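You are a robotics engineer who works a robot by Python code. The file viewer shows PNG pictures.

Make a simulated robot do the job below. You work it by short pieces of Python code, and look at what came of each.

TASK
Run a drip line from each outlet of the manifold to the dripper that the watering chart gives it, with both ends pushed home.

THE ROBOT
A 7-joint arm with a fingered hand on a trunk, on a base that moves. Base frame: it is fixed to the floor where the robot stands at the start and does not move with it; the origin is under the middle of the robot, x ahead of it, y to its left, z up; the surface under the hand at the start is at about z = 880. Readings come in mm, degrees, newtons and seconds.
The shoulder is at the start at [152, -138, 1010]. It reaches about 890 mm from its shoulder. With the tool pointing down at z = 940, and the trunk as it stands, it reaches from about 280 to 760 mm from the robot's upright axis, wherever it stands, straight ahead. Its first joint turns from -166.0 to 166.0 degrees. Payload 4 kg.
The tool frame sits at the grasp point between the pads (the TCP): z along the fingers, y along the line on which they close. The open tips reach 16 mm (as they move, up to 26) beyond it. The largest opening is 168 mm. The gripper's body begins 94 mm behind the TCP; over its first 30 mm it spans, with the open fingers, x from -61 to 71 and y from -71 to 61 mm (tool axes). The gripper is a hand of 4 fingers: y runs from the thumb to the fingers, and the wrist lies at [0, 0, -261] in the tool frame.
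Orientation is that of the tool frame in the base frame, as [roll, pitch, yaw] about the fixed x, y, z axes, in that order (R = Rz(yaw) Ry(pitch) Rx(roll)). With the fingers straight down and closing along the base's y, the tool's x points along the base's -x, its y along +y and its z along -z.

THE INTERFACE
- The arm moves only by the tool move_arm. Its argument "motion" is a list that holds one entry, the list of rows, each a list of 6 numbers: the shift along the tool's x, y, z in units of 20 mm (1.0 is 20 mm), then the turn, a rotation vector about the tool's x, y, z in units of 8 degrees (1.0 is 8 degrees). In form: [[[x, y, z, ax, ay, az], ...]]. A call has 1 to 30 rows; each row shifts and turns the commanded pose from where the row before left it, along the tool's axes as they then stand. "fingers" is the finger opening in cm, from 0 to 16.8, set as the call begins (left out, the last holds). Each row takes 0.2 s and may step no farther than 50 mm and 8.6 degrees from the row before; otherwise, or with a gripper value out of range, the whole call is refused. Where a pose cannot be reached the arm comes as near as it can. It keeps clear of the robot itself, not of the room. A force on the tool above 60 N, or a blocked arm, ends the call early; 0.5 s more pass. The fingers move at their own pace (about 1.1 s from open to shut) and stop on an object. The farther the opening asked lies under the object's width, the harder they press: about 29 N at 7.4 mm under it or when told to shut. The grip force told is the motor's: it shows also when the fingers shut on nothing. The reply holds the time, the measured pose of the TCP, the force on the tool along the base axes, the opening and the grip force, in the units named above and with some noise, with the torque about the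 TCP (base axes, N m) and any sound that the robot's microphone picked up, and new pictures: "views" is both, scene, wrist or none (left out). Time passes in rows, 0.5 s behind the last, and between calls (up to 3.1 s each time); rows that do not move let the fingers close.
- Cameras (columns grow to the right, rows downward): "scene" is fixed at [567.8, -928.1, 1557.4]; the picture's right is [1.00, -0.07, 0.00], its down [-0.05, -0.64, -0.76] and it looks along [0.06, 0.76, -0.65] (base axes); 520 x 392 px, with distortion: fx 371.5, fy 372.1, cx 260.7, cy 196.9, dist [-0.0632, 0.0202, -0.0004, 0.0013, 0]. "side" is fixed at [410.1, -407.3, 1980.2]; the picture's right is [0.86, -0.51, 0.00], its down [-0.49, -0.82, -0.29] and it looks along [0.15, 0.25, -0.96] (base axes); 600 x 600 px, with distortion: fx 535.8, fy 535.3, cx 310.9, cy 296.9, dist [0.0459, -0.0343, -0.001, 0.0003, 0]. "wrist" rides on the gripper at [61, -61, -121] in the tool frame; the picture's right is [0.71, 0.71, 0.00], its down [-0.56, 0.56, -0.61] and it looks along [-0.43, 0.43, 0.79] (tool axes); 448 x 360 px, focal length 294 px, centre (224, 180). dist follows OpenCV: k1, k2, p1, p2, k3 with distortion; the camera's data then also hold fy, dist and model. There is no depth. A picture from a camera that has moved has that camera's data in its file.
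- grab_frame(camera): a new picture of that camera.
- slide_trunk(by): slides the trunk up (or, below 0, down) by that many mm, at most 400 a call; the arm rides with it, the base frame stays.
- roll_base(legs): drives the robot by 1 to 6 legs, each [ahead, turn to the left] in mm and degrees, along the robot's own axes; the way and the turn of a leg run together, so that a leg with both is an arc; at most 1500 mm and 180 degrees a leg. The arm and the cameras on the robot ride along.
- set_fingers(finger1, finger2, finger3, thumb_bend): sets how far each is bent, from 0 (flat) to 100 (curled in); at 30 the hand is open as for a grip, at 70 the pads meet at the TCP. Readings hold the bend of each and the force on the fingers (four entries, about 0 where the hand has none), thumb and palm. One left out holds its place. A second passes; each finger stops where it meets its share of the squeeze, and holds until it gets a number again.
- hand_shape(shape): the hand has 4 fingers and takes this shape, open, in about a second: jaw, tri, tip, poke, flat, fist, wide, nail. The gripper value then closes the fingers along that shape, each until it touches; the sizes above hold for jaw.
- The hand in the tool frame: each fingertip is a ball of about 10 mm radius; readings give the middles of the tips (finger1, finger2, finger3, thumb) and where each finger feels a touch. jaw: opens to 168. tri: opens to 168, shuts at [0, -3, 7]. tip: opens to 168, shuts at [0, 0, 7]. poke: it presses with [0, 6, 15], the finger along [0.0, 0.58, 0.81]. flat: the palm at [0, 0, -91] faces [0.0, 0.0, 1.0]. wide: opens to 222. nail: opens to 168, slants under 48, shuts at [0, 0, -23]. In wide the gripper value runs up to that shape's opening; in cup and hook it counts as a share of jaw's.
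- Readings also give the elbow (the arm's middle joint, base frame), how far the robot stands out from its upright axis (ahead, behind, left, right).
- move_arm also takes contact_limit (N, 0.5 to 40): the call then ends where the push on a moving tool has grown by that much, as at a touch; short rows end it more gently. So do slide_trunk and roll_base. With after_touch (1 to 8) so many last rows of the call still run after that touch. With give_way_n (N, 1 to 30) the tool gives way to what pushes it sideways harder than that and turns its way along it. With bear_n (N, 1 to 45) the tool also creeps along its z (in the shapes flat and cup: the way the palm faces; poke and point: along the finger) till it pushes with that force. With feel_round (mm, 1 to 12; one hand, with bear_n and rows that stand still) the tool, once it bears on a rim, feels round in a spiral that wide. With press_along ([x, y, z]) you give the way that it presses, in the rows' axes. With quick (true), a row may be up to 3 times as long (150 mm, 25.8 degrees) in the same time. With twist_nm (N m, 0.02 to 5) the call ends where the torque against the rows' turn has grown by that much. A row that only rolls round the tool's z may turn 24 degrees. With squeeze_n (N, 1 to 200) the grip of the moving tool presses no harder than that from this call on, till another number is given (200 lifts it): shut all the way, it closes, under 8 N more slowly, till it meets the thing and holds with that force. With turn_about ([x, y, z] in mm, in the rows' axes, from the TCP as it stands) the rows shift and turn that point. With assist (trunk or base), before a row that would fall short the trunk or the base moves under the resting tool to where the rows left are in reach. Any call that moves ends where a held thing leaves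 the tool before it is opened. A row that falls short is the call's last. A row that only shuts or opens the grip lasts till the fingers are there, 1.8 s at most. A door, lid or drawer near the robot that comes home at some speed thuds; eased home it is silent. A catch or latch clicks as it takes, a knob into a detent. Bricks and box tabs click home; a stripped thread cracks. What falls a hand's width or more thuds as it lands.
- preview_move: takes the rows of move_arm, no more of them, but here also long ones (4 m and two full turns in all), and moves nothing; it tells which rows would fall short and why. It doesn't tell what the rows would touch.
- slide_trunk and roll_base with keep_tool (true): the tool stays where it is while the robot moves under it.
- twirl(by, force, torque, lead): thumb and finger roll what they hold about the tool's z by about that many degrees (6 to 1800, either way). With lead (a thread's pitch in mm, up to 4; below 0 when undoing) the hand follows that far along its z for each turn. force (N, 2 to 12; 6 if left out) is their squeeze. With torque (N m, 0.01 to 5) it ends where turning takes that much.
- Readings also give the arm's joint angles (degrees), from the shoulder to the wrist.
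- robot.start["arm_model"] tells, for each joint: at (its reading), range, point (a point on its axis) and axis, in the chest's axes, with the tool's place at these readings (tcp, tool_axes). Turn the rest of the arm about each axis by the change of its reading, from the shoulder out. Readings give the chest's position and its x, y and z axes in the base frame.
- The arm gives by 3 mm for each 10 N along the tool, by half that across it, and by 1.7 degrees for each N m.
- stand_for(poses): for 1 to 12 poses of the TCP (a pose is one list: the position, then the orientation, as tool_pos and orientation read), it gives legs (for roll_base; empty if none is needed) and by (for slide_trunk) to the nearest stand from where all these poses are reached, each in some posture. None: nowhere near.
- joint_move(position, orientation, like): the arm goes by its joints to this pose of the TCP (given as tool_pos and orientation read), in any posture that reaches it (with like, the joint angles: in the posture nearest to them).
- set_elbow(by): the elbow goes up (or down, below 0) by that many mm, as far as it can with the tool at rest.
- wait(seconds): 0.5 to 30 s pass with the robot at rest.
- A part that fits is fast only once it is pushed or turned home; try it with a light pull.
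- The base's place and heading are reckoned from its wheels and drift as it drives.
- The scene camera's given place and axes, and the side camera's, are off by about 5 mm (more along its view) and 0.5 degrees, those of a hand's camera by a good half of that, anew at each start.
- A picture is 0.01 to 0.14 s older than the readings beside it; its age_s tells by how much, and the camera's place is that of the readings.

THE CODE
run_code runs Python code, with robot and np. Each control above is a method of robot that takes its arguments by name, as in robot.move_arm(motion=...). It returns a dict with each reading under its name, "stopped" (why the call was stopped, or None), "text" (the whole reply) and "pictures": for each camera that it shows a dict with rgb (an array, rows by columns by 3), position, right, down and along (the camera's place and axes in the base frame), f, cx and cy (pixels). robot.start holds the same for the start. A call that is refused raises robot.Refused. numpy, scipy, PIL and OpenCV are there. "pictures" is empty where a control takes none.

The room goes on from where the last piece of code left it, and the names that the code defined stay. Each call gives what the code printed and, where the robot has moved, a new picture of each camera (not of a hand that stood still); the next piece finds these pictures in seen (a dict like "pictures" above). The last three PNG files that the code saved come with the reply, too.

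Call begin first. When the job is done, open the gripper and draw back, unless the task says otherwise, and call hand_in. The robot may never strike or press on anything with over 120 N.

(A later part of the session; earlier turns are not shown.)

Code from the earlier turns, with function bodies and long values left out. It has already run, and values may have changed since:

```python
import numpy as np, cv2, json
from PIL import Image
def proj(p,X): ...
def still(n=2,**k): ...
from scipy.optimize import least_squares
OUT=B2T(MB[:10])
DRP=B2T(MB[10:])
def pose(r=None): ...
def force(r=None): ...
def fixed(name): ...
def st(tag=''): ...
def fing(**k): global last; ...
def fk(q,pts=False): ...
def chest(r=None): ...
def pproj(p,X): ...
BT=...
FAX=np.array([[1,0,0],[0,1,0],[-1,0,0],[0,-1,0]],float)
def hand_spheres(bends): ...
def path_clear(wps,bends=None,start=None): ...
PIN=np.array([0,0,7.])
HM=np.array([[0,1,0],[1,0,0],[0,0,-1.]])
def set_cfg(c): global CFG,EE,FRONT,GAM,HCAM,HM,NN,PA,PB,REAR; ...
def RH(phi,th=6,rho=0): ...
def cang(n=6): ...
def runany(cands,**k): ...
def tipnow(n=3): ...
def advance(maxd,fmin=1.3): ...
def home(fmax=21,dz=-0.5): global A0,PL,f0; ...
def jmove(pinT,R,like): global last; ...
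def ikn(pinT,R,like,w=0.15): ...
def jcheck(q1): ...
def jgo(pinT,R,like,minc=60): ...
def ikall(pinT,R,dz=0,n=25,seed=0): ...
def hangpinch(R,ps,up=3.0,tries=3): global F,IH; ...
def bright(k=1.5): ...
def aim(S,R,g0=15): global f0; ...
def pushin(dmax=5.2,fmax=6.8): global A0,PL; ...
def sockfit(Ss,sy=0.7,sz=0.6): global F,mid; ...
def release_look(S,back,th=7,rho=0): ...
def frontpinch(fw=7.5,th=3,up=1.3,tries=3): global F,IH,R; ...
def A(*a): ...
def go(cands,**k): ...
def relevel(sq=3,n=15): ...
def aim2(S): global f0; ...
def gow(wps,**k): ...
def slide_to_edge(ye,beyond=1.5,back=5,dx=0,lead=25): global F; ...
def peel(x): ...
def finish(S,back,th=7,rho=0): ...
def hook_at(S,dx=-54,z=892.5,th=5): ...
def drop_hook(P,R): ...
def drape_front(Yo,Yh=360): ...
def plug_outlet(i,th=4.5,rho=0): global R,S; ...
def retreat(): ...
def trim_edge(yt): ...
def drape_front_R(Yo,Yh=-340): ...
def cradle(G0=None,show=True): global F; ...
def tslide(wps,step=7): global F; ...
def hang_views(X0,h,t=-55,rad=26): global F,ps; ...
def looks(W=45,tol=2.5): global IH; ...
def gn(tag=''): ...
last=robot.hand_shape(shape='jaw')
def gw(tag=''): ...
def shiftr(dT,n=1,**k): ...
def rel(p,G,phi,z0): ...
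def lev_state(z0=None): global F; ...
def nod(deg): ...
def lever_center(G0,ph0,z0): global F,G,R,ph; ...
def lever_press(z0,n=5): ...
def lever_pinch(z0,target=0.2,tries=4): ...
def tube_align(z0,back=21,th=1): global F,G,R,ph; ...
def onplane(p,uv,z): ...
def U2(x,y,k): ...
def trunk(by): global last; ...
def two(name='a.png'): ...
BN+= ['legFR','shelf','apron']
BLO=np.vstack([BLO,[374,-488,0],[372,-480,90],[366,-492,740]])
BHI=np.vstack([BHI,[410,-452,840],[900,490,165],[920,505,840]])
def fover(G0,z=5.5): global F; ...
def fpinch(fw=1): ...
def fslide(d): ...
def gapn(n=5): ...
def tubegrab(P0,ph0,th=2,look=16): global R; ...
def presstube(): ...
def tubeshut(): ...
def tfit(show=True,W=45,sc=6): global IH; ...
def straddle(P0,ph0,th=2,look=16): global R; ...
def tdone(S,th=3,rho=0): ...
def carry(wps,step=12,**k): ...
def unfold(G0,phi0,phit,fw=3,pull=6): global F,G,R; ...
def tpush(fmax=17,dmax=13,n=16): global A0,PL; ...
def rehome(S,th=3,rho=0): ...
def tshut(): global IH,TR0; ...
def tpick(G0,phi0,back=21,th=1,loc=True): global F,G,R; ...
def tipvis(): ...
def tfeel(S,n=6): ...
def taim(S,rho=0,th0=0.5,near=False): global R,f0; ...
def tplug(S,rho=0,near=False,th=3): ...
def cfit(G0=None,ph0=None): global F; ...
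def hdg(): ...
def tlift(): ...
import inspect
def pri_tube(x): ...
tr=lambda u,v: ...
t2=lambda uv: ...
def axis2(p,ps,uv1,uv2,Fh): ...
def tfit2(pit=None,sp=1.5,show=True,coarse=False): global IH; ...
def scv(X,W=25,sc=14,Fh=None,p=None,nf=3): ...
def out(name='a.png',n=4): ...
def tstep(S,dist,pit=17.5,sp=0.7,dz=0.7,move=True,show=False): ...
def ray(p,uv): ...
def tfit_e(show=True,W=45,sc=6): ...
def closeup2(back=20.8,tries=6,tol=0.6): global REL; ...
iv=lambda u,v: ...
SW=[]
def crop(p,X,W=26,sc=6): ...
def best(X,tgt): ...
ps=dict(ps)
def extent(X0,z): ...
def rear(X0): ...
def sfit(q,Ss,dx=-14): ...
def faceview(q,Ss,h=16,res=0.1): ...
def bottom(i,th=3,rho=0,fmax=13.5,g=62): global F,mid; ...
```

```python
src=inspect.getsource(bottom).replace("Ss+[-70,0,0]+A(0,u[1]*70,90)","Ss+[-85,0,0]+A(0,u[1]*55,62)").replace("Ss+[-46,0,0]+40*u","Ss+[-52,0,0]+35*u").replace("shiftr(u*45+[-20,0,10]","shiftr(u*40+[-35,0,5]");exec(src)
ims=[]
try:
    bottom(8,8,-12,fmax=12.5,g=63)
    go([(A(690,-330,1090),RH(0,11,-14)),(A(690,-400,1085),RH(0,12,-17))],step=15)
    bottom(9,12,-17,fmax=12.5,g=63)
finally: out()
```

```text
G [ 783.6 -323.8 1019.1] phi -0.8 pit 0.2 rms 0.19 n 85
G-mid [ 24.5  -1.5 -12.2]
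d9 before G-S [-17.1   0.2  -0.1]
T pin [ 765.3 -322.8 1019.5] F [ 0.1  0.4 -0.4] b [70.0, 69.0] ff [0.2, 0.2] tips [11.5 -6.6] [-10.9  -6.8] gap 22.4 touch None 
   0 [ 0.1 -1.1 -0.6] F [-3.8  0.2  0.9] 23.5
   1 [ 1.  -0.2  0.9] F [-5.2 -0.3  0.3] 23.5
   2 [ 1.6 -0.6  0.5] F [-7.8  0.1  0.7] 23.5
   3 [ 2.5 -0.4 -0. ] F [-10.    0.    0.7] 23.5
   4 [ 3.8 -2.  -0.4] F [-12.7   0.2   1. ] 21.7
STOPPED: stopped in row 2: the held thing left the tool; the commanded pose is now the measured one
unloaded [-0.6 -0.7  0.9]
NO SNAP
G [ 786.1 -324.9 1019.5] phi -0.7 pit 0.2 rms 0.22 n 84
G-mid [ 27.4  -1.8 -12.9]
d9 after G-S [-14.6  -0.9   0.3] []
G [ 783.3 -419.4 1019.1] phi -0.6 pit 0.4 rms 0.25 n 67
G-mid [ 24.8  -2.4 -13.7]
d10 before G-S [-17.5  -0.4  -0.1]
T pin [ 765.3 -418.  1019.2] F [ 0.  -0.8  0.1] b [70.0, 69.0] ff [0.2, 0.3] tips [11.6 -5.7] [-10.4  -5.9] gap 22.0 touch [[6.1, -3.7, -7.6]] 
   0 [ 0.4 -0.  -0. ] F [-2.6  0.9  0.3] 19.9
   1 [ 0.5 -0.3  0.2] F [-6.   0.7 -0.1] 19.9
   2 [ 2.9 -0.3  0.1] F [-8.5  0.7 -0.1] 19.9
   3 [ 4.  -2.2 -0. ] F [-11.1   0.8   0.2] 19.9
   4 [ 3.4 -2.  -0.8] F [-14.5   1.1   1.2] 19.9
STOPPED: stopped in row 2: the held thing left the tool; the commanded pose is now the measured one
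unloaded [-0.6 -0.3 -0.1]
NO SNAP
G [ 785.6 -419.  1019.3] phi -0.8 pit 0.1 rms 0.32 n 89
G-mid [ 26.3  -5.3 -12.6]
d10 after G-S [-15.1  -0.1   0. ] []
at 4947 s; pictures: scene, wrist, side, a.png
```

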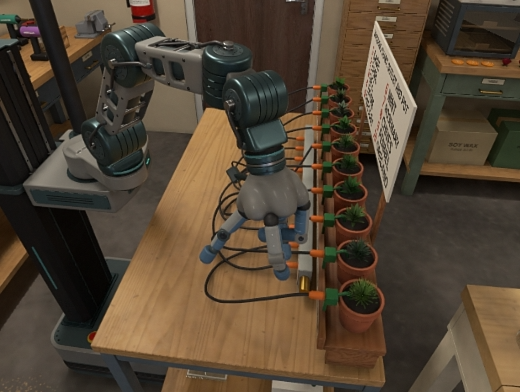

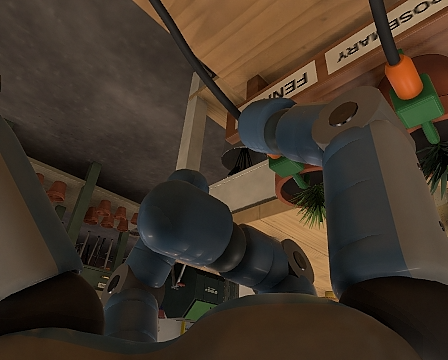

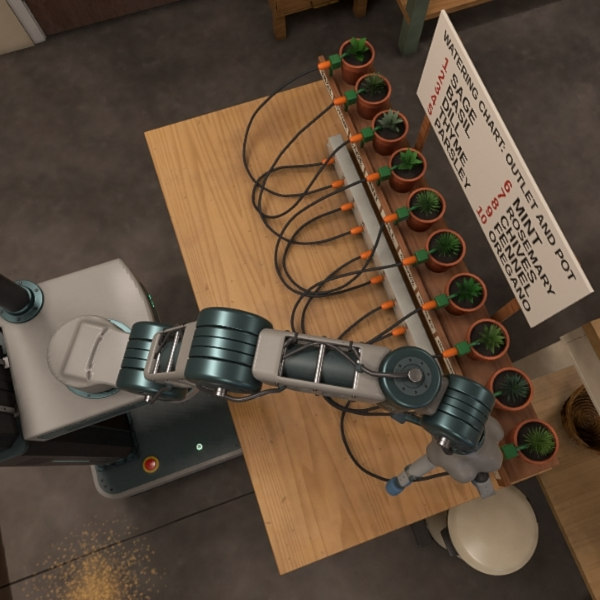

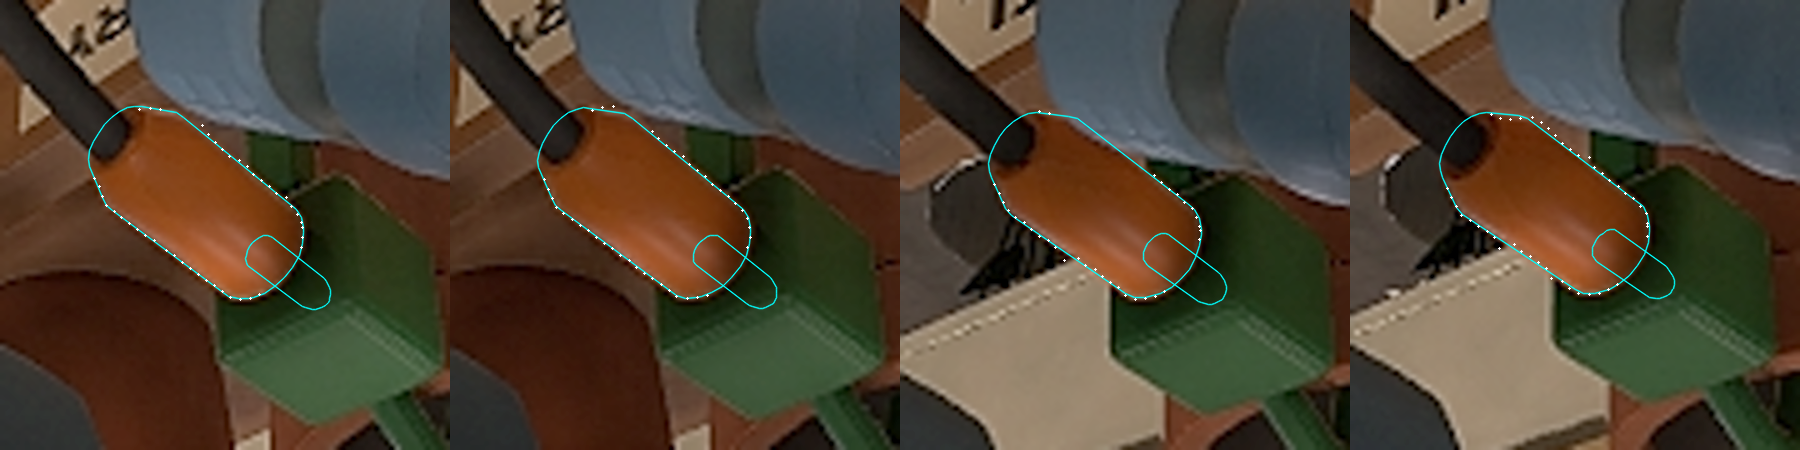

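```python
go([(A(640,-390,1110),RH(0,10,-10)),(A(560,-380,1130),RH(0,4,0))],step=20);st()
print([(n,l.round().tolist(),h.round().tolist()) for n,l,h in zip(BN,BLO,BHI) if not n.startswith('drp') or n in('drp6','drp8')]);print(PIN,HM,GAM)
```

```text
pin [ 560.8 -381.1 1132.2] F [-0.2  0.2  0.1] bend [63.0, 100.0, 63.0, 0.0] ff [0.0, 0.0, 0.0, 0.0, 0.1, 0.1] j [86, -59, 27, 54, 16, 96, -43] chest 1099.4  
[('manifold', [754.0, -302.0, 870.0], [787.0, 318.0, 937.0]), ('inlet', [756.0, -345.0, 870.0], [785.0, -302.0, 922.0]), ('flange', [753.0, 318.0, 870.0], [787.0, 340.0, 885.0]), ('rail', [790.0, -478.0, 946.0], [915.0, 497.0, 984.0]), ('table', [361.0, -490.0, 840.0], [925.0, 510.0, 880.0]), ('pots', [820.0, -462.0, 960.0], [905.0, 480.0, 1024.0]), ('chart', [903.0, -250.0, 1080.0], [925.0, 265.0, 1292.0]), ('drp6', [798.0, -50.0, 981.0], [848.0, -28.0, 1035.0]), ('drp8', [798.0, -240.0, 981.0], [848.0, -218.0, 1035.0]), ('legFR', [374.0, -488.0, 0.0], [410.0, -452.0, 840.0]), ('shelf', [372.0, -480.0, 90.0], [900.0, 490.0, 165.0]), ('apron', [366.0, -492.0, 740.0], [920.0, 505.0, 840.0])]
[0. 0. 7.] [[ 0.  1.  0.]
 [ 1. -0.  0.]
 [ 0.  0. -1.]] 90
at 4951 s; pictures: scene, wrist, side
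```

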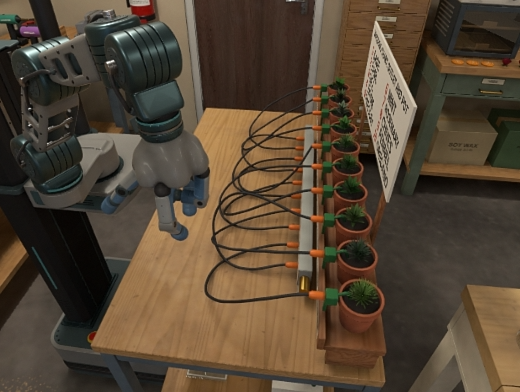

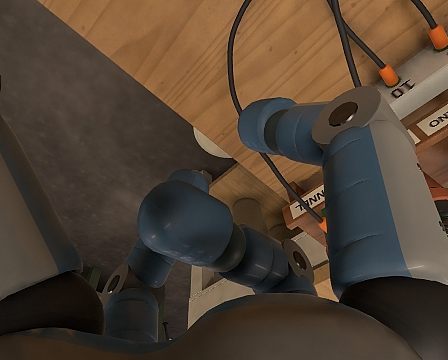

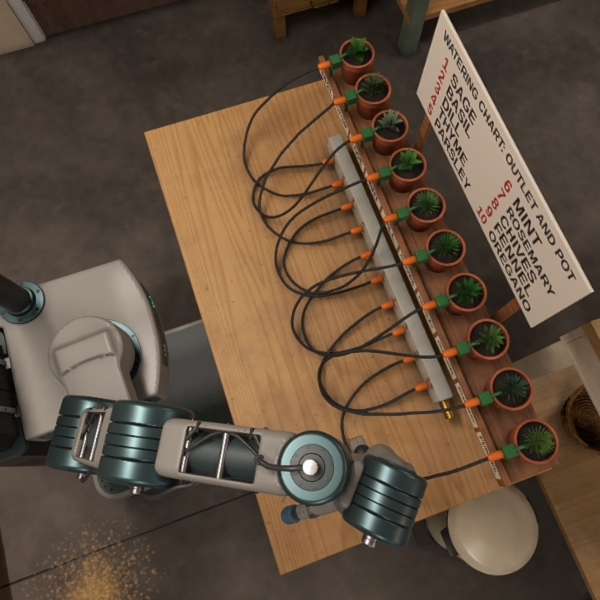

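```python
TRC={3:[(751,338),(755,450),(780,520),(820,570),(870,610),(920,624),(980,607),(1035,568),(1055,510),(1056,450),(1040,385),(1010,330),(960,280),(910,235),(862,202)],
4:[(858,338),(860,440),(850,510),(820,565),(760,615),(680,636),(600,615),(520,545),(440,460),(370,345),(292,200)],
5:[(966,338),(978,410),(1003,480),(1030,540),(1070,592),(1130,630),(1190,643),(1245,628),(1278,585),(1292,520),(1291,450),(1275,360),(1252,280),(1233,200)],
6:[(1073,338),(1073,440),(1065,520),(1040,590),(990,635),(915,652),(840,635),(785,598),(730,525),(700,440),(680,330),(667,200)],
7:[(1177,338),(1190,420),(1225,505),(1265,570),(1310,622),(1380,648),(1440,632),(1490,585),(1540,490),(1575,380),(1600,280),(1609,200)],
8:[(1285,338),(1290,450),(1290,520),(1272,595),(1225,648),(1150,672),(1080,645),(1035,595),(1013,520),(1013,440),(1027,330),(1043,200)],
9:[(1391,338),(1397,430),(1420,510),(1470,590),(1530,625),(1600,636),(1680,615),(1740,560),(1778,470),(1794,350),(1797,200)],
10:[(1498,338),(1510,430),(1510,520),(1485,590),(1440,630),(1380,644),(1320,622),(1283,580),(1285,520),(1305,440),(1345,360),(1390,280),(1418,200)]}
from scipy.interpolate import CubicSpline
from scipy import ndimage as ndi
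def build_tubes():
    C0=np.array(ps['position']);views=[]
    for q in SW[1:8]:
        g=q['rgb'].astype(float);m=(g.max(2)<62)&(np.abs(g[...,0]-g[...,2])<14);m=ndi.binary_opening(m)
        valid=np.zeros(m.shape,bool);valid[:172,:295]=True;valid[:140,:295]=True
        views.append((q,ndi.distance_transform_edt(~(m&valid)).astype(np.float32),valid))
    T={}
    for k,tr_ in TRC.items():
        a=np.array(tr_,float);P=np.c_[900-a[:,1]*0.55,560-a[:,0]*0.55,np.full(len(a),930.)];s=np.r_[0,np.cumsum(np.linalg.norm(np.diff(P,axis=0),axis=1))];u=np.linspace(0,1,80);P=CubicSpline(s/s[-1],P)(u)
        un=np.linspace(0,1,8)
        def mk(zc):
            z=CubicSpline(un,np.r_[906,zc,1020])(u);return C0+(P-C0)*((z-C0[2])/(930-C0[2]))[:,None]
        def f(zc):
            X=mk(zc);r=[]
            for (q,D,valid),sel in zip(views,SEL):
                uv=pproj(q,X[sel]);r.append(np.minimum(ndi.map_coordinates(D,[uv[:,1],uv[:,0]],order=1,mode='nearest'),25))
            return np.r_[np.concatenate(r),0.15*np.diff(np.r_[906,zc,1020],2)]
        bestf=None
        for z0 in ([898,900,925,965,995,1010],[903,912,940,975,1003,1018],[895,890,910,945,980,1005]):
            X=mk(np.array(z0,float));SEL=[]
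            for q,D,valid in views:
                uv=pproj(q,X);SEL.append((uv[:,0]>6)&(uv[:,0]<285)&(uv[:,1]>6)&(uv[:,1]<165))
            o=least_squares(f,np.array(z0,float),loss='soft_l1',f_scale=2,diff_step=1e-3);c=o.cost/len(o.fun)
            if bestf is None or c<bestf[0]: bestf=(c,o.x)
        T[k]=mk(bestf[1]);print(k,round(bestf[0],2),bestf[1].round(),'L %.0f'%np.linalg.norm(np.diff(T[k],axis=0),axis=1).sum())
    return T
TB=build_tubes()
def drawT(q,sc=3,box=None):
    im=cv2.resize(q['rgb'],None,fx=sc,fy=sc,interpolation=cv2.INTER_CUBIC);im=(255*(im/255.)**0.75).astype(np.uint8)
    for k,X in TB.items():
        for uv in proj(q,X): cv2.circle(im,(int((uv[0]+.5)*sc),int((uv[1]+.5)*sc)),1,(0,255,255),-1)
    return im if box is None else im[box[1]*sc:box[3]*sc,box[0]*sc:box[2]*sc]
Image.fromarray(drawT(fixed('scene'),5,(190,100,350,320))).save('a.png');Image.fromarray(np.hstack([drawT(SW[3],2),drawT(SW[5],2)])).save('b.png')
```

```text
3 2.54 [901. 903. 917. 950. 939. 971.] L 538
4 0.56 [885. 875. 883. 900. 926. 968.] L 541
5 1.96 [ 894.  896.  917.  942.  973. 1000.] L 515
6 0.25 [893. 883. 899. 926. 962. 995.] L 522
7 0.48 [902. 898. 922. 947. 972. 997.] L 520
8 2.48 [890. 881. 913. 951. 979. 999.] L 523
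9 1.96 [903. 900. 912. 929. 959. 992.] L 522
10 2.57 [ 887.  885.  916.  952.  975. 1017.] L 519
at 4951 s; pictures: a.png, b.png
```

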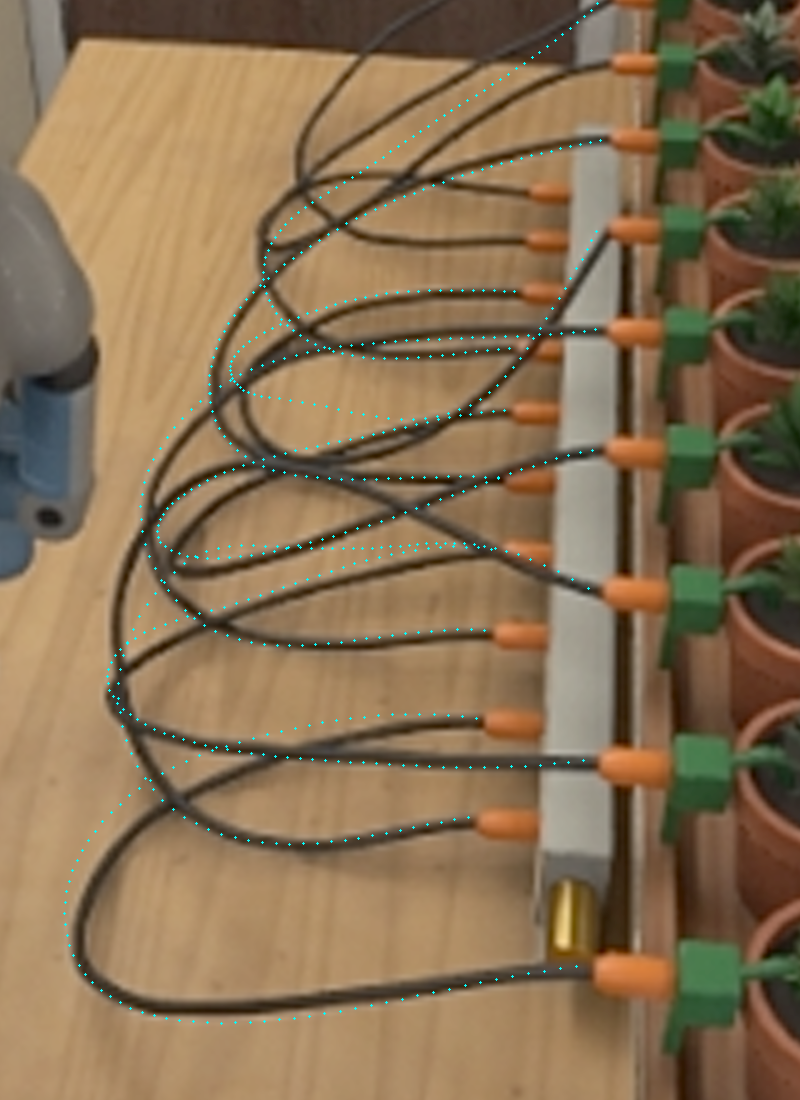

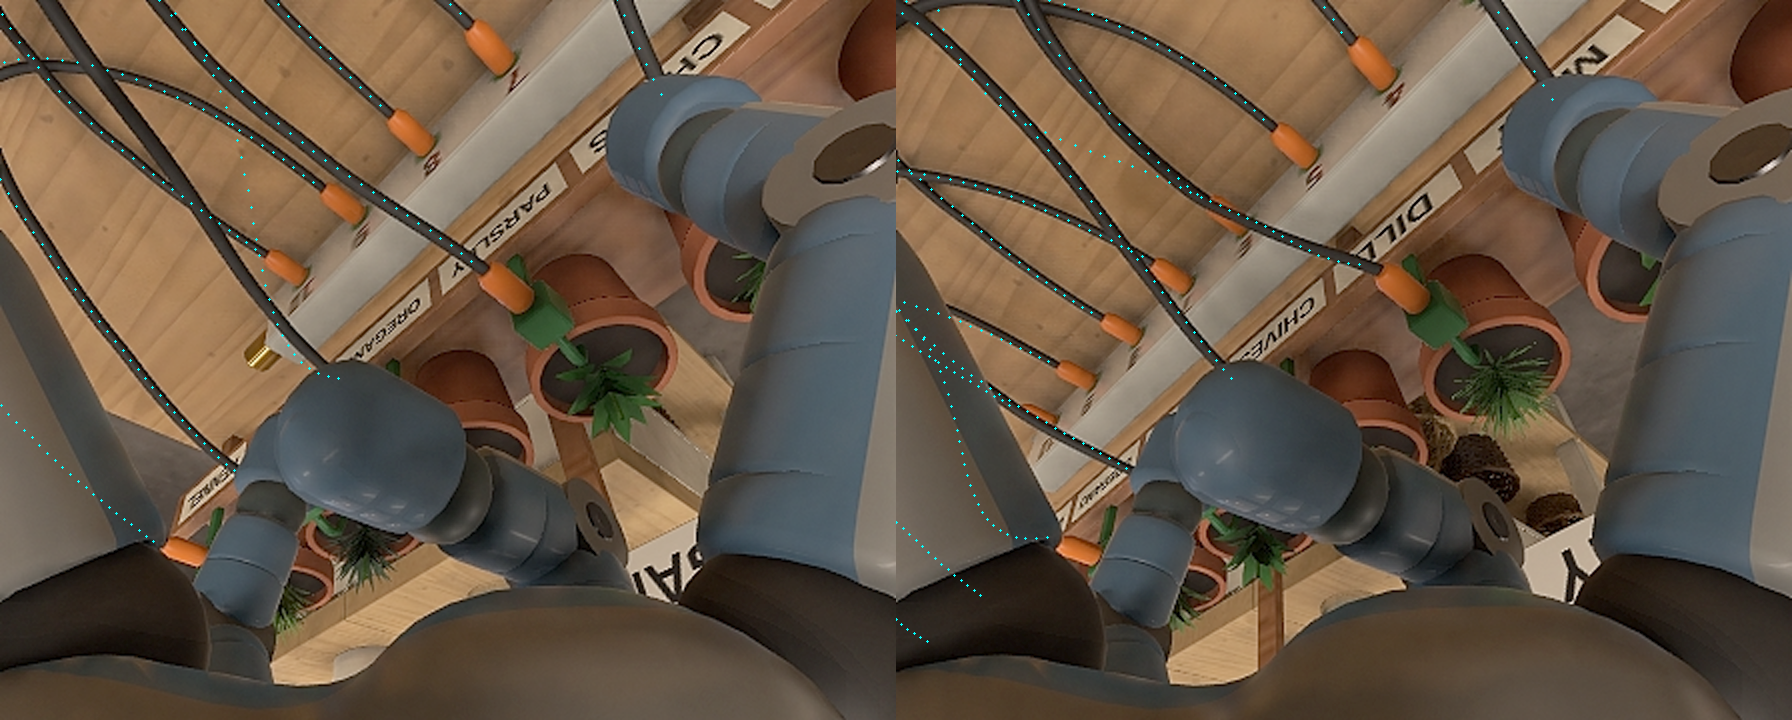

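```python
def refit(k,inits):
    C0=np.array(ps['position']);views=[]
    for q in SW[1:8]:
        g=q['rgb'].astype(float);m=ndi.binary_opening((g.max(2)<62)&(np.abs(g[...,0]-g[...,2])<14));valid=np.zeros(m.shape,bool);valid[:172,:295]=True
        views.append((q,ndi.distance_transform_edt(~(m&valid)).astype(np.float32),1.0))
    qs=fixed('scene');g=qs['rgb'].astype(float);views.append((qs,ndi.distance_transform_edt(~(g.max(2)<85)).astype(np.float32),3.0))
    a=np.array(TRC[k],float);P=np.c_[900-a[:,1]*0.55,560-a[:,0]*0.55,np.full(len(a),930.)];s=np.r_[0,np.cumsum(np.linalg.norm(np.diff(P,axis=0),axis=1))];u=np.linspace(0,1,80);P=CubicSpline(s/s[-1],P)(u);un=np.linspace(0,1,8)
    def mk(zc):
        z=CubicSpline(un,np.r_[906,zc,1020])(u);return C0+(P-C0)*((z-C0[2])/(930-C0[2]))[:,None]
    def f(zc):
        X=mk(zc);r=[]
        for (q,D,w),sel in zip(views,SEL):
            if sel.any(): uv=proj(q,X[sel]).reshape(-1,2);r.append(w*np.minimum(ndi.map_coordinates(D,[uv[:,1],uv[:,0]],order=1,mode='nearest'),25))
        return np.r_[np.concatenate(r),0.15*np.diff(np.r_[906,zc,1020],2)]
    bestf=None
    for z0 in inits:
        X=mk(np.array(z0,float));SEL=[]
        for q,D,w in views:
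            uv=proj(q,X);SEL.append(np.ones(80,bool) if w>1 else (uv[:,0]>6)&(uv[:,0]<285)&(uv[:,1]>6)&(uv[:,1]<165))
        o=least_squares(f,np.array(z0,float),loss='soft_l1',f_scale=2,diff_step=1e-3);c=o.cost/len(o.fun)
        if bestf is None or c<bestf[0]: bestf=(c,o.x)
    TB[k]=mk(bestf[1]);print(k,round(bestf[0],2),bestf[1].round())
for k in (3,5,9,10): refit(k,[[900,893,890,900,925,970],[890,885,895,915,945,985],[887,885,916,948,970,995],[898,895,905,925,955,990]])
Image.fromarray(drawT(fixed('scene'),4,(190,100,350,320))).save('a.png')
print(BT,FAX)
```

```text
3 0.34 [897. 887. 876. 889. 927. 970.]
5 1.31 [ 892.  882.  887.  933.  972. 1001.]
9 2.19 [895. 886. 883. 924. 963. 998.]
10 3.08 [ 885.  891.  942.  960.  966. 1008.]
[[  0. 128. -17.]
 [  9. 120.  -9.]
 [ 19. 108.  -1.]
 [ 30.  93.   7.]
 [ 40.  73.   8.]
 [ 50.  52.   8.]
 [ 60.  31.   7.]
 [ 70.  10.   7.]
 [ 79.  -7.  -8.]
 [ 89. -20. -29.]
 [100. -24. -53.]] [[ 1.  0.  0.]
 [ 0.  1.  0.]
 [-1.  0.  0.]
 [ 0. -1.  0.]]
at 4951 s; pictures: a.png
```

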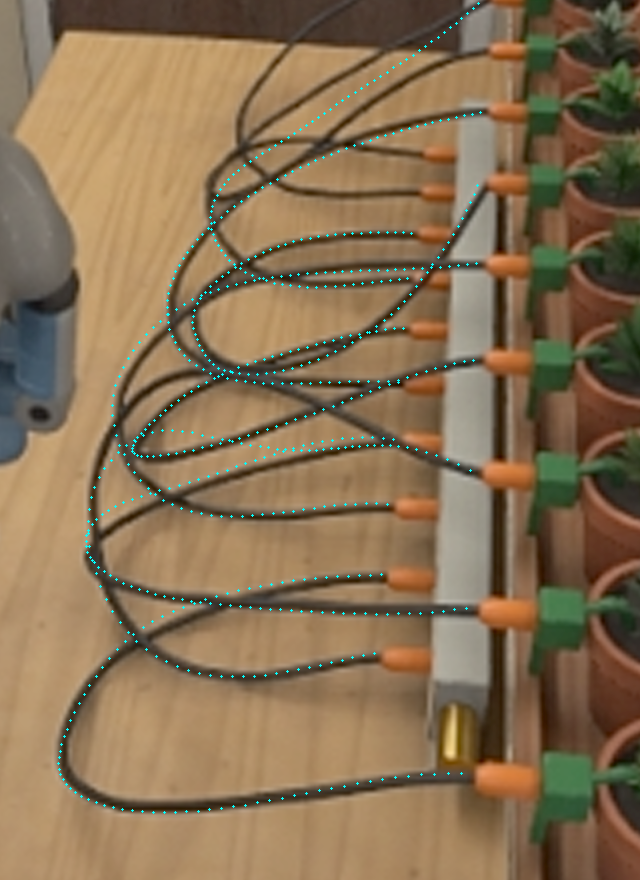

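```python
refit(10,[[887,885,915,965,1005,1022],[887,885,920,980,1020,1028],[887,885,910,955,995,1015]]);refit(7,[[895,885,890,930,970,998]])
Image.fromarray(drawT(fixed('scene'),4,(190,100,350,320))).save('a.png')
PLG=np.array([X+[dx,0,0] for X in list(OUT) for dx in (-20,-13,-6)]+[X+[dx,0,0] for X in list(DRP) for dx in (-19,-12,-5)])
def tipof(k,b): return FAX[k]*np.interp(b,BT[:,0],BT[:,1])+[0,0,np.interp(b,BT[:,0],BT[:,2])]
def evalpose(i,k,bends,Rm,P,HS=None):
    S_,names=HS or hand_spheres(bends);C_=(S_[:,:3]-tipof(k,bends[k]))@Rm.T+P;rad=S_[:,3]
    dd=np.maximum(BLO[None]-C_[:,None],C_[:,None]-BHI[None]);D=np.linalg.norm(np.maximum(dd,0),axis=2)+np.minimum(dd.max(2),0)-rad[:,None]
    keep=np.ones(len(PLG),bool);keep[3*i:3*i+3]=False
    Dp=np.linalg.norm(C_[:,None]-PLG[keep][None],axis=2)-rad[:,None]-7.5
    TT=np.vstack([X[6:] if kk==i+1 else X for kk,X in TB.items()]);Dt=np.linalg.norm(C_[:,None]-TT[None],axis=2)-rad[:,None]-3
    a=np.unravel_index(Dt.argmin(),Dt.shape)
    return D.min(),Dp.min(),Dt.min(),names[a[0]],TT[a[1]].round()
for i in (8,5):
    P=OUT[i]+[-36,0,8];out_=[]
    for k in (0,2):
        for b in (10,25,40):
            bends=[100,100,100,100];bends[k]=b;HS=hand_spheres(bends)
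            for hd in (-60,-30,0,30,60):
                for th in (0,12,24,36):
                    for rho in (20,35,50,65):
                        rr=-rho if k==0 else rho;Rm=RH(hd,th,rr);e=evalpose(i,k,bends,Rm,P,HS)
                        out_.append((min(e[0]-10,e[1]-10,0)*3+min(e[2],10),k,b,hd,th,rr,np.round(e[:3]).tolist(),e[3],e[4].tolist()))
    out_.sort(key=lambda t:-t[0]);print('outlet',i+1)
    for o_ in out_[:8]: print('  ',o_[1:])
```

```text
10 0.74 [ 885.  888.  940. 1005. 1031. 1026.]
7 0.96 [897. 892. 904. 942. 972. 999.]
outlet 9
   (2, 10, 0, 12, 20, [23.0, 20.0, 8.0], 'f3', [700.0, -150.0, 999.0])
   (0, 25, -30, 0, -35, [21.0, 30.0, 7.0], 'th', [672.0, -189.0, 1031.0])
   (0, 10, -30, 12, -50, [23.0, 38.0, 5.0], 'th', [662.0, -183.0, 1032.0])
   (0, 25, -30, 12, -35, [23.0, 42.0, 4.0], 'wrist', [683.0, -194.0, 1029.0])
   (0, 10, -30, 24, -50, [23.0, 42.0, 4.0], 'th', [642.0, -174.0, 1031.0])
   (0, 10, -30, 0, -50, [20.0, 28.0, 4.0], 'f3', [714.0, -211.0, 1023.0])
   (2, 10, -60, 12, 65, [23.0, 21.0, 3.0], 'f1', [709.0, -208.0, 1024.0])
   (2, 10, 30, 0, 20, [23.0, 44.0, 3.0], 'f1', [685.0, -153.0, 992.0])
outlet 6
   (2, 10, 30, 24, 50, [23.0, 42.0, 10.0], 'f3', [708.0, -27.0, 1002.0])
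   (2, 10, 30, 36, 50, [23.0, 43.0, 8.0], 'f1', [679.0, -20.0, 993.0])
   (2, 10, 60, 36, 65, [20.0, 20.0, 7.0], 'f1', [708.0, -27.0, 1002.0])
   (2, 10, 0, 36, 65, [23.0, 40.0, 7.0], 'f1', [696.0, -24.0, 998.0])
   (2, 25, 60, 36, 50, [23.0, 33.0, 6.0], 'f1', [696.0, -24.0, 998.0])
   (2, 10, -30, 12, 65, [23.0, 18.0, 6.0], 'f1', [713.0, -29.0, 1003.0])
   (0, 10, -60, 0, -50, [17.0, 14.0, 5.0], 'f3', [702.0, -26.0, 1000.0])
   (2, 10, 0, 24, 65, [23.0, 33.0, 5.0], 'f1', [702.0, -26.0, 1000.0])
at 4951 s; pictures: a.png
```

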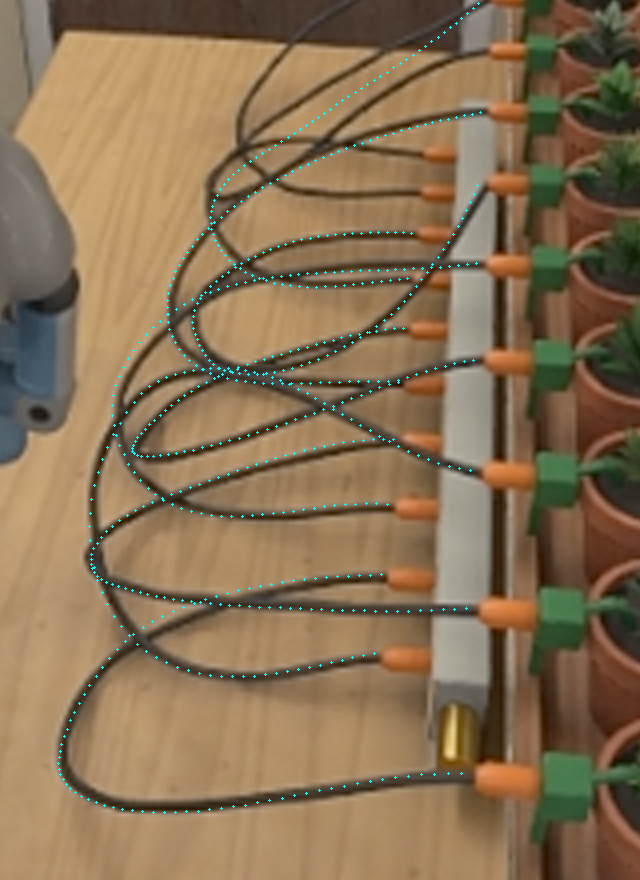

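```python
from scipy.optimize import minimize
def pathclr(i,k,b,hd,th,rho,vx,vy,HS=None):
    bends=[100,100,100,100];bends[k]=b;HS=HS or hand_spheres(bends);Rm=RH(hd,th,rho);P=OUT[i]+[-38,0,8];v=A(vx,vy,1);v=v/np.linalg.norm(v)
    E=[evalpose(i,k,bends,Rm,P+v*t,HS)[:3] for t in (0,12,25,40,55,70,85,100,120,145)]+[evalpose(i,k,bends,Rm,P+[6,0,0],HS)[:3]]
    return np.min(E,0)
CAND={}
for i,starts in [(8,[(0,25,-30,0,-35),(0,25,0,15,-45),(2,25,0,12,40),(2,15,30,15,50),(0,15,-30,15,-50)]),(5,[(2,15,30,24,50),(2,15,0,24,60),(0,15,-60,0,-50),(0,25,-30,10,-45),(2,25,0,20,45)])]:
    CAND[i]=[]
    for k,b,hd,th,rho in starts:
        def cost(x):
            if not(5<=x[0]<=45) or abs(x[1])>50 or not(-5<x[2]<40) or abs(x[3])>65: return 1e3
            e=pathclr(i,k,*x);return -(3*min(e[0]-12,e[1]-12,0)+min(e[2],12))+0.01*abs(x[1])
        bo=None
        for vy in (-0.4,0,0.4):
            x0_=np.array([b,np.clip(hd,-45,45),th,rho,-0.15,vy]);sx=np.vstack([x0_,x0_+np.diag([8,12,8,8,.2,.25])])
            o=minimize(cost,x0_,method='Nelder-Mead',options=dict(initial_simplex=sx,maxfev=90))
            if bo is None or o.fun<bo.fun: bo=o
        x=bo.x;Rm=RH(*x[1:4]);pinT=OUT[i]+[-33,0,8]-Rm@tipof(k,x[0])+Rm@PIN
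        CAND[i].append((k,x));print(i+1,k,np.round(x,2).tolist(),pathclr(i,k,*x).round(),ikall(pinT,Rm,n=4)[:1])
```

```text
9 0 [17.82, -25.58, 3.27, -39.86, 0.03, 0.1] [19. 28.  8.] [(17, [-6, 15, 43, 77, 67, 47, -42])]
9 0 [5.92, -24.99, 15.99, -50.13, 0.35, 0.03] [18. 20.  8.] [(24, [-30, 43, 41, 84, 60, 26, -38])]
9 2 [5.97, -27.32, 17.15, 59.86, 0.03, -0.36] [21. 29.  8.] [(27, [78, -51, 40, 92, -57, 10, 41])]
9 2 [18.33, 28.94, 23.02, 49.84, -0.17, -0.01] [21. 39. -9.] []
9 0 [11.93, -20.53, -0.18, -44.19, -0.03, 0.14] [19. 23.  9.] [(9, [-6, 14, 47, 70, 75, 45, -51])]
6 2 [5.42, 25.02, 26.89, 55.74, 0.17, -0.52] [21. 40. 12.] [(9, [52, -36, 42, 90, -75, 28, 24])]
6 2 [5.27, 19.39, 28.59, 58.53, -0.03, -0.86] [21. 36. 12.] [(13, [61, -47, 43, 90, -71, 20, 27])]
6 0 [16.54, -49.48, -4.11, -43.35, 0.2, 0.11] [13. 21.  4.] []
6 0 [25.88, -42.12, -2.32, -32.38, 0.43, 0.13] [15. 17.  2.] []
6 2 [6.61, 13.99, 18.84, 58.49, 0.04, -0.58] [21. 38. 12.] [(9, [52, -36, 44, 86, -75, 27, 33])]
at 4951 s; pictures: none, as the robot has not moved
```

```python
go([(A(570,-330,1150),RH(-5,4,-5))],step=20)
fing(finger1=15);fing(finger3=95);print(last['bend'],last['finger forces']);fing(thumb_bend=88);print(last['bend'],last['finger forces']);robot.wait(seconds=0.5);still(1)
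print(last['bend'],last['finger forces'],last['fingertips']);st()
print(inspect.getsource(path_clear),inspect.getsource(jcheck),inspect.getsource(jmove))
```

```text
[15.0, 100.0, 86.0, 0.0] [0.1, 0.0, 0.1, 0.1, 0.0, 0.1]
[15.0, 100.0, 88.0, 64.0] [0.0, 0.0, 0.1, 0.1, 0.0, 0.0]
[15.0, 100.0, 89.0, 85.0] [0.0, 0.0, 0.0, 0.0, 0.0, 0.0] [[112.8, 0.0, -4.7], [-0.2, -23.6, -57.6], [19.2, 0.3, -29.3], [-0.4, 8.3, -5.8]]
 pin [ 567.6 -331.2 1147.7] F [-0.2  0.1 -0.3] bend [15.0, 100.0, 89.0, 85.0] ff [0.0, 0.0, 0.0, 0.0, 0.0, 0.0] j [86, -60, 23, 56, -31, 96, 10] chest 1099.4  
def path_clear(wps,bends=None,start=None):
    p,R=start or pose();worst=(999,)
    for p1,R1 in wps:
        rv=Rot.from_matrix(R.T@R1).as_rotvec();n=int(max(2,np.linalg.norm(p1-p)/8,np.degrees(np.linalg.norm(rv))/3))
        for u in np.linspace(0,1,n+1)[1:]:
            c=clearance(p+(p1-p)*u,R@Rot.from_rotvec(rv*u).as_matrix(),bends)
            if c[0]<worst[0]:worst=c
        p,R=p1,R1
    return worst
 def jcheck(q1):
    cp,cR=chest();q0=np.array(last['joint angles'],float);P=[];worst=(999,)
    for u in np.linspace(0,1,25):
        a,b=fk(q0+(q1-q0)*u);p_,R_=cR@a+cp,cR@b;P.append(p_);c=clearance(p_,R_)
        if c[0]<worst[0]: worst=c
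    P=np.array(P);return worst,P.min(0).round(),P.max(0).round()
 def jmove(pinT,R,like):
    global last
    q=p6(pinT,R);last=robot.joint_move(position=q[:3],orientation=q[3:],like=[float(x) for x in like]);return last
at 4956 s; pictures: scene, wrist, side
```

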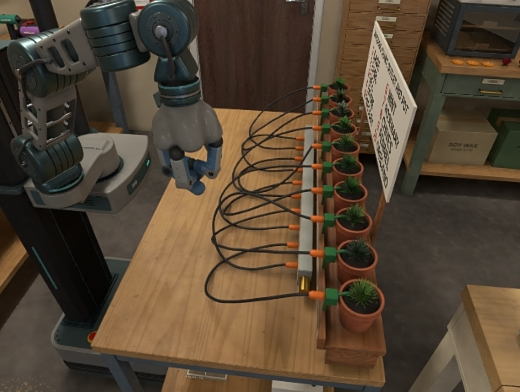

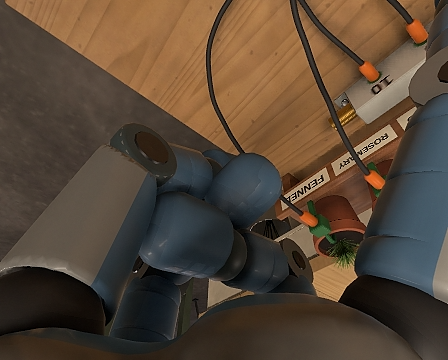

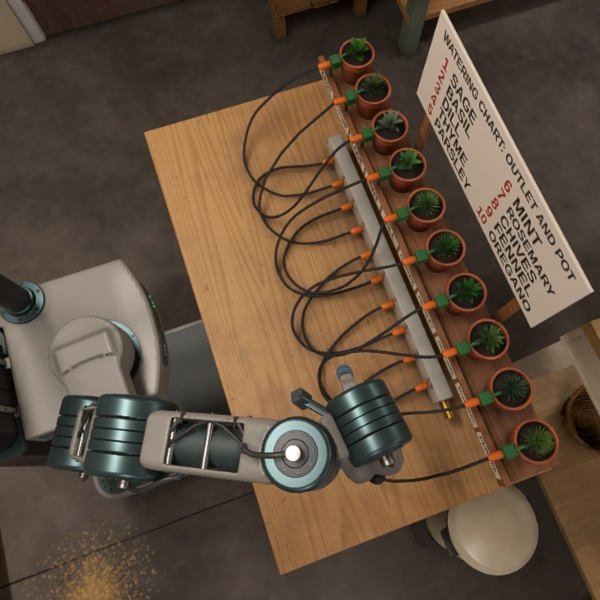

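```python
def pathclr(i,k,b,hd,th,rho,vx,vy,HS=None):
    bends=[89,100,89,79];bends[k]=b;HS=HS or hand_spheres(bends);Rm=RH(hd,th,rho);P=OUT[i]+[-38,0,8];v=A(vx,vy,1);v=v/np.linalg.norm(v)
    E=[evalpose(i,k,bends,Rm,P+v*t,HS)[:3] for t in (0,12,25,40,55,70,85,100,120,145)]+[evalpose(i,k,bends,Rm,P+[6,0,0],HS)[:3]]
    return np.min(E,0)
def search(i,starts):
    o_=[]
    for k,*x0_ in starts:
        def cost(x):
            if not(3<=x[0]<=45) or abs(x[1])>50 or not(-5<x[2]<40) or abs(x[3])>65: return 1e3
            e=pathclr(i,k,*x);return -(3*min(e[0]-12,e[1]-12,0)+min(e[2],12))+0.01*abs(x[1])
        x0_=np.array(x0_,float);x=minimize(cost,x0_,method='Nelder-Mead',options=dict(initial_simplex=np.vstack([x0_,x0_+np.diag([6,8,6,6,.15,.15])]),maxfev=130)).x
        Rm=RH(*x[1:4]);pinT=OUT[i]+[-33,0,8]-Rm@tipof(k,x[0])+Rm@PIN;o_.append((k,x))
        print(i+1,k,np.round(x,2).tolist(),pathclr(i,k,*x).round(),ikall(pinT,Rm,n=4)[:1],ikall(pinT+145*A(x[4],x[5],1)/np.linalg.norm([x[4],x[5],1]),Rm,n=4)[:1])
    return o_
C9=search(8,[(0,15,-25,8,-45,0.05,0.1),(0,6,-25,16,-52,0.3,0.03),(0,8,-10,20,-55,0.1,0.2),(2,6,-27,17,60,0,-0.36)])
```

```text
9 0 [3.21, -7.32, -0.79, -52.06, 0.09, 0.22] [20. 15. 12.] [(17, [-21, 31, 46, 74, 67, 31, -54])] []
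9 0 [3.36, -5.75, -4.82, -50.5, 0.34, 0.01] [18. 12. 12.] [(12, [-15, 23, 48, 70, 72, 36, -58])] []
9 0 [7.03, -13.69, 7.85, -51.32, 0.1, 0.11] [21. 22. 12.] [(23, [-28, 41, 42, 81, 61, 27, -47])] []
9 2 [8.13, -35.41, 16.86, 64.93, 0.06, -0.32] [21. 19.  6.] [(29, [82, -55, 39, 97, -55, 0, 43])] [(21, [84, -51, 34, 72, -63, 17, 67])]
at 4956 s; pictures: none, as the robot has not moved
```

```python
def plan(i,k,b,low,high,v,like,ts=(150,125,100,75,50,25,0),show=True):
    bends=[89,100,89,79];bends[k]=b;HS=hand_spheres(bends);v=np.array(v,float);v/=np.linalg.norm(v);P=OUT[i]+[-38,0,8];W_=[];q=np.array(like,float)
    for t in ts:
        u=np.clip((t-20)/130,0,1);a=np.array(low)*(1-u)+np.array(high)*u;Rm=RH(*a);X=P+v*t;pinT=X-Rm@tipof(k,b)+Rm@PIN;e=evalpose(i,k,bends,Rm,X,HS)
        q,err=ikn(pinT,Rm,q);W_.append((pinT,Rm))
        if show: print('  ',t,a.round(),np.round(e[:3]),e[3],e[4],'ik %.1f'%err,np.round(q).astype(int).tolist())
    return W_
for high in [(-14,12,-36),(-10,16,-40),(-5,10,-30)]:
    print(high);W9=plan(8,0,7,(-14,9,-51),high,(0.05,0.11,1),[-10,20,30,70,65,50,-55])
```

```text
(-14, 12, -36)
   150 [-14.  12. -36.] [75. 64. 33.] f1 [ 703. -206. 1025.] ik 0.1 [-9, 22, 23, 75, 63, 49, -64]
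   125 [-14.  11. -39.] [71. 54. 14.] f1 [ 709. -208. 1024.] ik 0.2 [-11, 24, 23, 80, 61, 45, -59]
   100 [-14.  11. -42.] [64. 51.  9.] f1 [ 709. -208. 1024.] ik 0.1 [-13, 24, 25, 84, 60, 40, -54]
   75 [-14.  10. -45.] [51. 56. 11.] f1 [ 709. -208. 1024.] ik 0.1 [-14, 25, 27, 87, 60, 36, -50]
   50 [-14.  10. -48.] [33. 57. 13.] f1 [ 698. -203. 1026.] ik 0.1 [-15, 25, 30, 90, 60, 32, -47]
   25 [-14.   9. -50.] [26. 41. 13.] f1 [ 698. -203. 1026.] ik 0.1 [-16, 25, 33, 91, 61, 28, -43]
   0 [-14.   9. -51.] [23. 29. 12.] f1 [ 693. -200. 1027.] ik 0.1 [-17, 26, 36, 93, 60, 25, -39]
(-10, 16, -40)
   150 [-10.  16. -40.] [75. 64. 33.] f1 [ 703. -206. 1025.] ik 0.4 [-11, 25, 16, 86, 53, 41, -58]
   125 [-11.  15. -42.] [71. 54. 14.] f1 [ 709. -208. 1024.] ik 0.1 [-12, 25, 18, 89, 54, 38, -55]
   100 [-12.  13. -44.] [64. 51.  9.] f1 [ 709. -208. 1024.] ik 0.0 [-13, 25, 21, 91, 55, 34, -52]
   75 [-12.  12. -46.] [51. 57. 12.] f1 [ 703. -206. 1025.] ik 0.0 [-14, 25, 24, 92, 57, 32, -49]
   50 [-13.  11. -48.] [33. 57. 14.] f1 [ 698. -203. 1026.] ik 0.0 [-15, 24, 28, 92, 59, 30, -46]
   25 [-14.   9. -51.] [26. 41. 13.] f1 [ 698. -203. 1026.] ik 0.0 [-16, 24, 33, 92, 61, 28, -43]
   0 [-14.   9. -51.] [23. 29. 12.] f1 [ 693. -200. 1027.] ik 0.1 [-16, 25, 35, 94, 60, 26, -39]
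(-5, 10, -30)
   150 [ -5.  10. -30.] [75. 64. 33.] f1 [ 703. -206. 1025.] ik 0.3 [-5, 23, 21, 75, 50, 55, -64]
   125 [ -7.  10. -34.] [71. 54. 14.] f1 [ 709. -208. 1024.] ik 0.2 [-8, 25, 21, 81, 50, 48, -59]
   100 [ -8.  10. -38.] [64. 51.  8.] f1 [ 709. -208. 1024.] ik 0.1 [-11, 26, 23, 85, 52, 42, -55]
   75 [-10.   9. -42.] [51. 56.  9.] f1 [ 709. -208. 1024.] ik 0.1 [-13, 26, 25, 89, 54, 36, -51]
   50 [-12.   9. -46.] [33. 56. 11.] f1 [ 698. -203. 1026.] ik 0.1 [-15, 26, 28, 91, 57, 32, -47]
   25 [-14.   9. -50.] [26. 41. 13.] f1 [ 698. -203. 1026.] ik 0.1 [-16, 25, 33, 91, 61, 28, -43]
   0 [-14.   9. -51.] [23. 29. 12.] f1 [ 693. -200. 1027.] ik 0.1 [-17, 26, 36, 93, 60, 25, -39]
at 4956 s; pictures: none, as the robot has not moved
```

```python
fing(finger1=7)
W9=plan(8,0,7,(-14,9,-51),(-10,16,-40),(0.05,0.11,1),[-10,20,30,70,65,50,-55],show=False)
def jtube(q1):
    cp,cR=chest();q0=np.array(last['joint angles'],float);S_,names=hand_spheres(last['bend']);TT=np.vstack(list(TB.values()));w=[]
    for u in np.linspace(0,1,25):
        a,b=fk(q0+(q1-q0)*u);C_=S_[:,:3]@(cR@b).T+cR@a+cp;w.append((np.linalg.norm(C_[:,None]-TT[None],axis=2)-S_[:,3:]).min())
    return np.round(w)
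top=(W9[0][0]+[-25,0,25],W9[0][1]);q1,e=ikn(*top,[-11,25,16,86,53,41,-58]);print(q1.round(),e,jcheck(q1),jtube(q1))
if e<3 and jtube(q1).min()>35 and jcheck(q1)[0][0]>60:
    jmove(*top,q1);st();print(last['fingertips'],last['bend'])
def tipw(k,n=2):
    v=[]
    for _ in range(n): still(1);tp,Rr=pose();v.append(tp+Rr@np.array(last['fingertips'])[k])
    return np.mean(v,0)
print(tipw(0)-OUT[8])
```

```text
[-12.  26.  11.  87.  55.  43. -62.] 0.04097711434169087 ((73.1, 'f1', 'drp7'), array([ 568., -330., 1140.]), array([ 755., -284., 1158.])) [131. 124. 119. 115. 112. 110. 110. 110. 110. 110. 110. 110. 109. 105. 101.  96.  92.  88.  85.  81.  76.  70.  63.  56.  50.]
 pin [ 685.2 -288.6 1153.8] F [-0.6 -0.6  0. ] bend [7.0, 100.0, 89.0, 85.0] ff [0.0, 0.0, 0.0, 0.1, 0.1, 0.1] j [-11, 25, 10, 88, 54, 43, -62] chest 1099.3  
[[122.7, -0.1, -11.3], [-0.2, -23.6, -57.6], [19.2, 0.3, -29.3], [-0.4, 8.3, -5.8]] [7.0, 100.0, 89.0, 85.0]
[-55.8  17.6 183.2]
at 4961 s; pictures: scene, wrist, side
```

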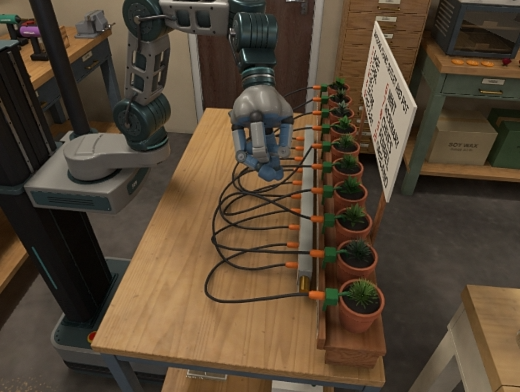

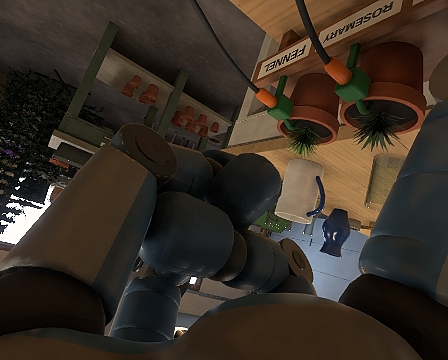

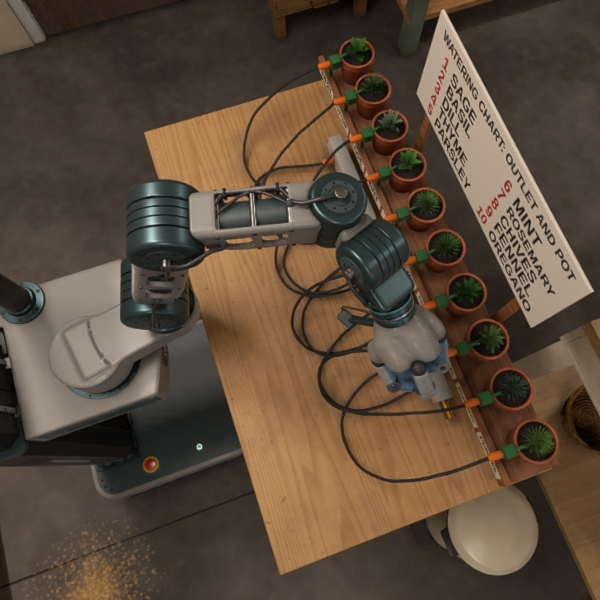

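```python
ims=[]
try:
    for j,w in enumerate(W9[:-1]):
        gow([w],step=9,astep=1.5,contact_limit=2.5,minc=8);print((tipw(0,1)-OUT[8]).round(1),force(),last['finger forces'],np.round(last['joint angles']).astype(int).tolist())
    scv(OUT[8]+[-30,0,30],W=45,sc=8,nf=3)
finally: out()
```

```text
[-30.2  16.6 154.9] [ 0.1  0.3 -0.1] [0.0, 0.0, 0.1, 0.1, 0.0, 0.1] [-11, 24, 16, 86, 53, 41, -58]
[-32.3  14.9 133.4] [-0.3 -0.3  0.1] [0.0, 0.0, 0.0, 0.0, 0.0, 0.0] [-12, 24, 18, 89, 54, 38, -55]
[-31.6  11.4 105.7] [0.1 0.3 0.4] [0.0, 0.0, 0.1, 0.0, 0.1, 0.1] [-13, 24, 21, 91, 56, 35, -52]
[-36.5  10.3  81.8] [-0.5 -0.  -0.4] [0.0, 0.0, 0.0, 0.0, 0.0, 0.1] [-14, 24, 24, 92, 57, 32, -49]
[-35.4   5.   57.1] [ 0.3 -0.   0.1] [0.0, 0.1, 0.0, 0.0, 0.1, 0.1] [-14, 23, 28, 92, 60, 30, -46]
[-36.2   4.9  32.5] [-0.1 -0.3  0.3] [0.0, 0.0, 0.0, 0.1, 0.0, 0.1] [-15, 23, 32, 93, 61, 28, -42]
at 4971 s; pictures: scene, wrist, side, a.png
```

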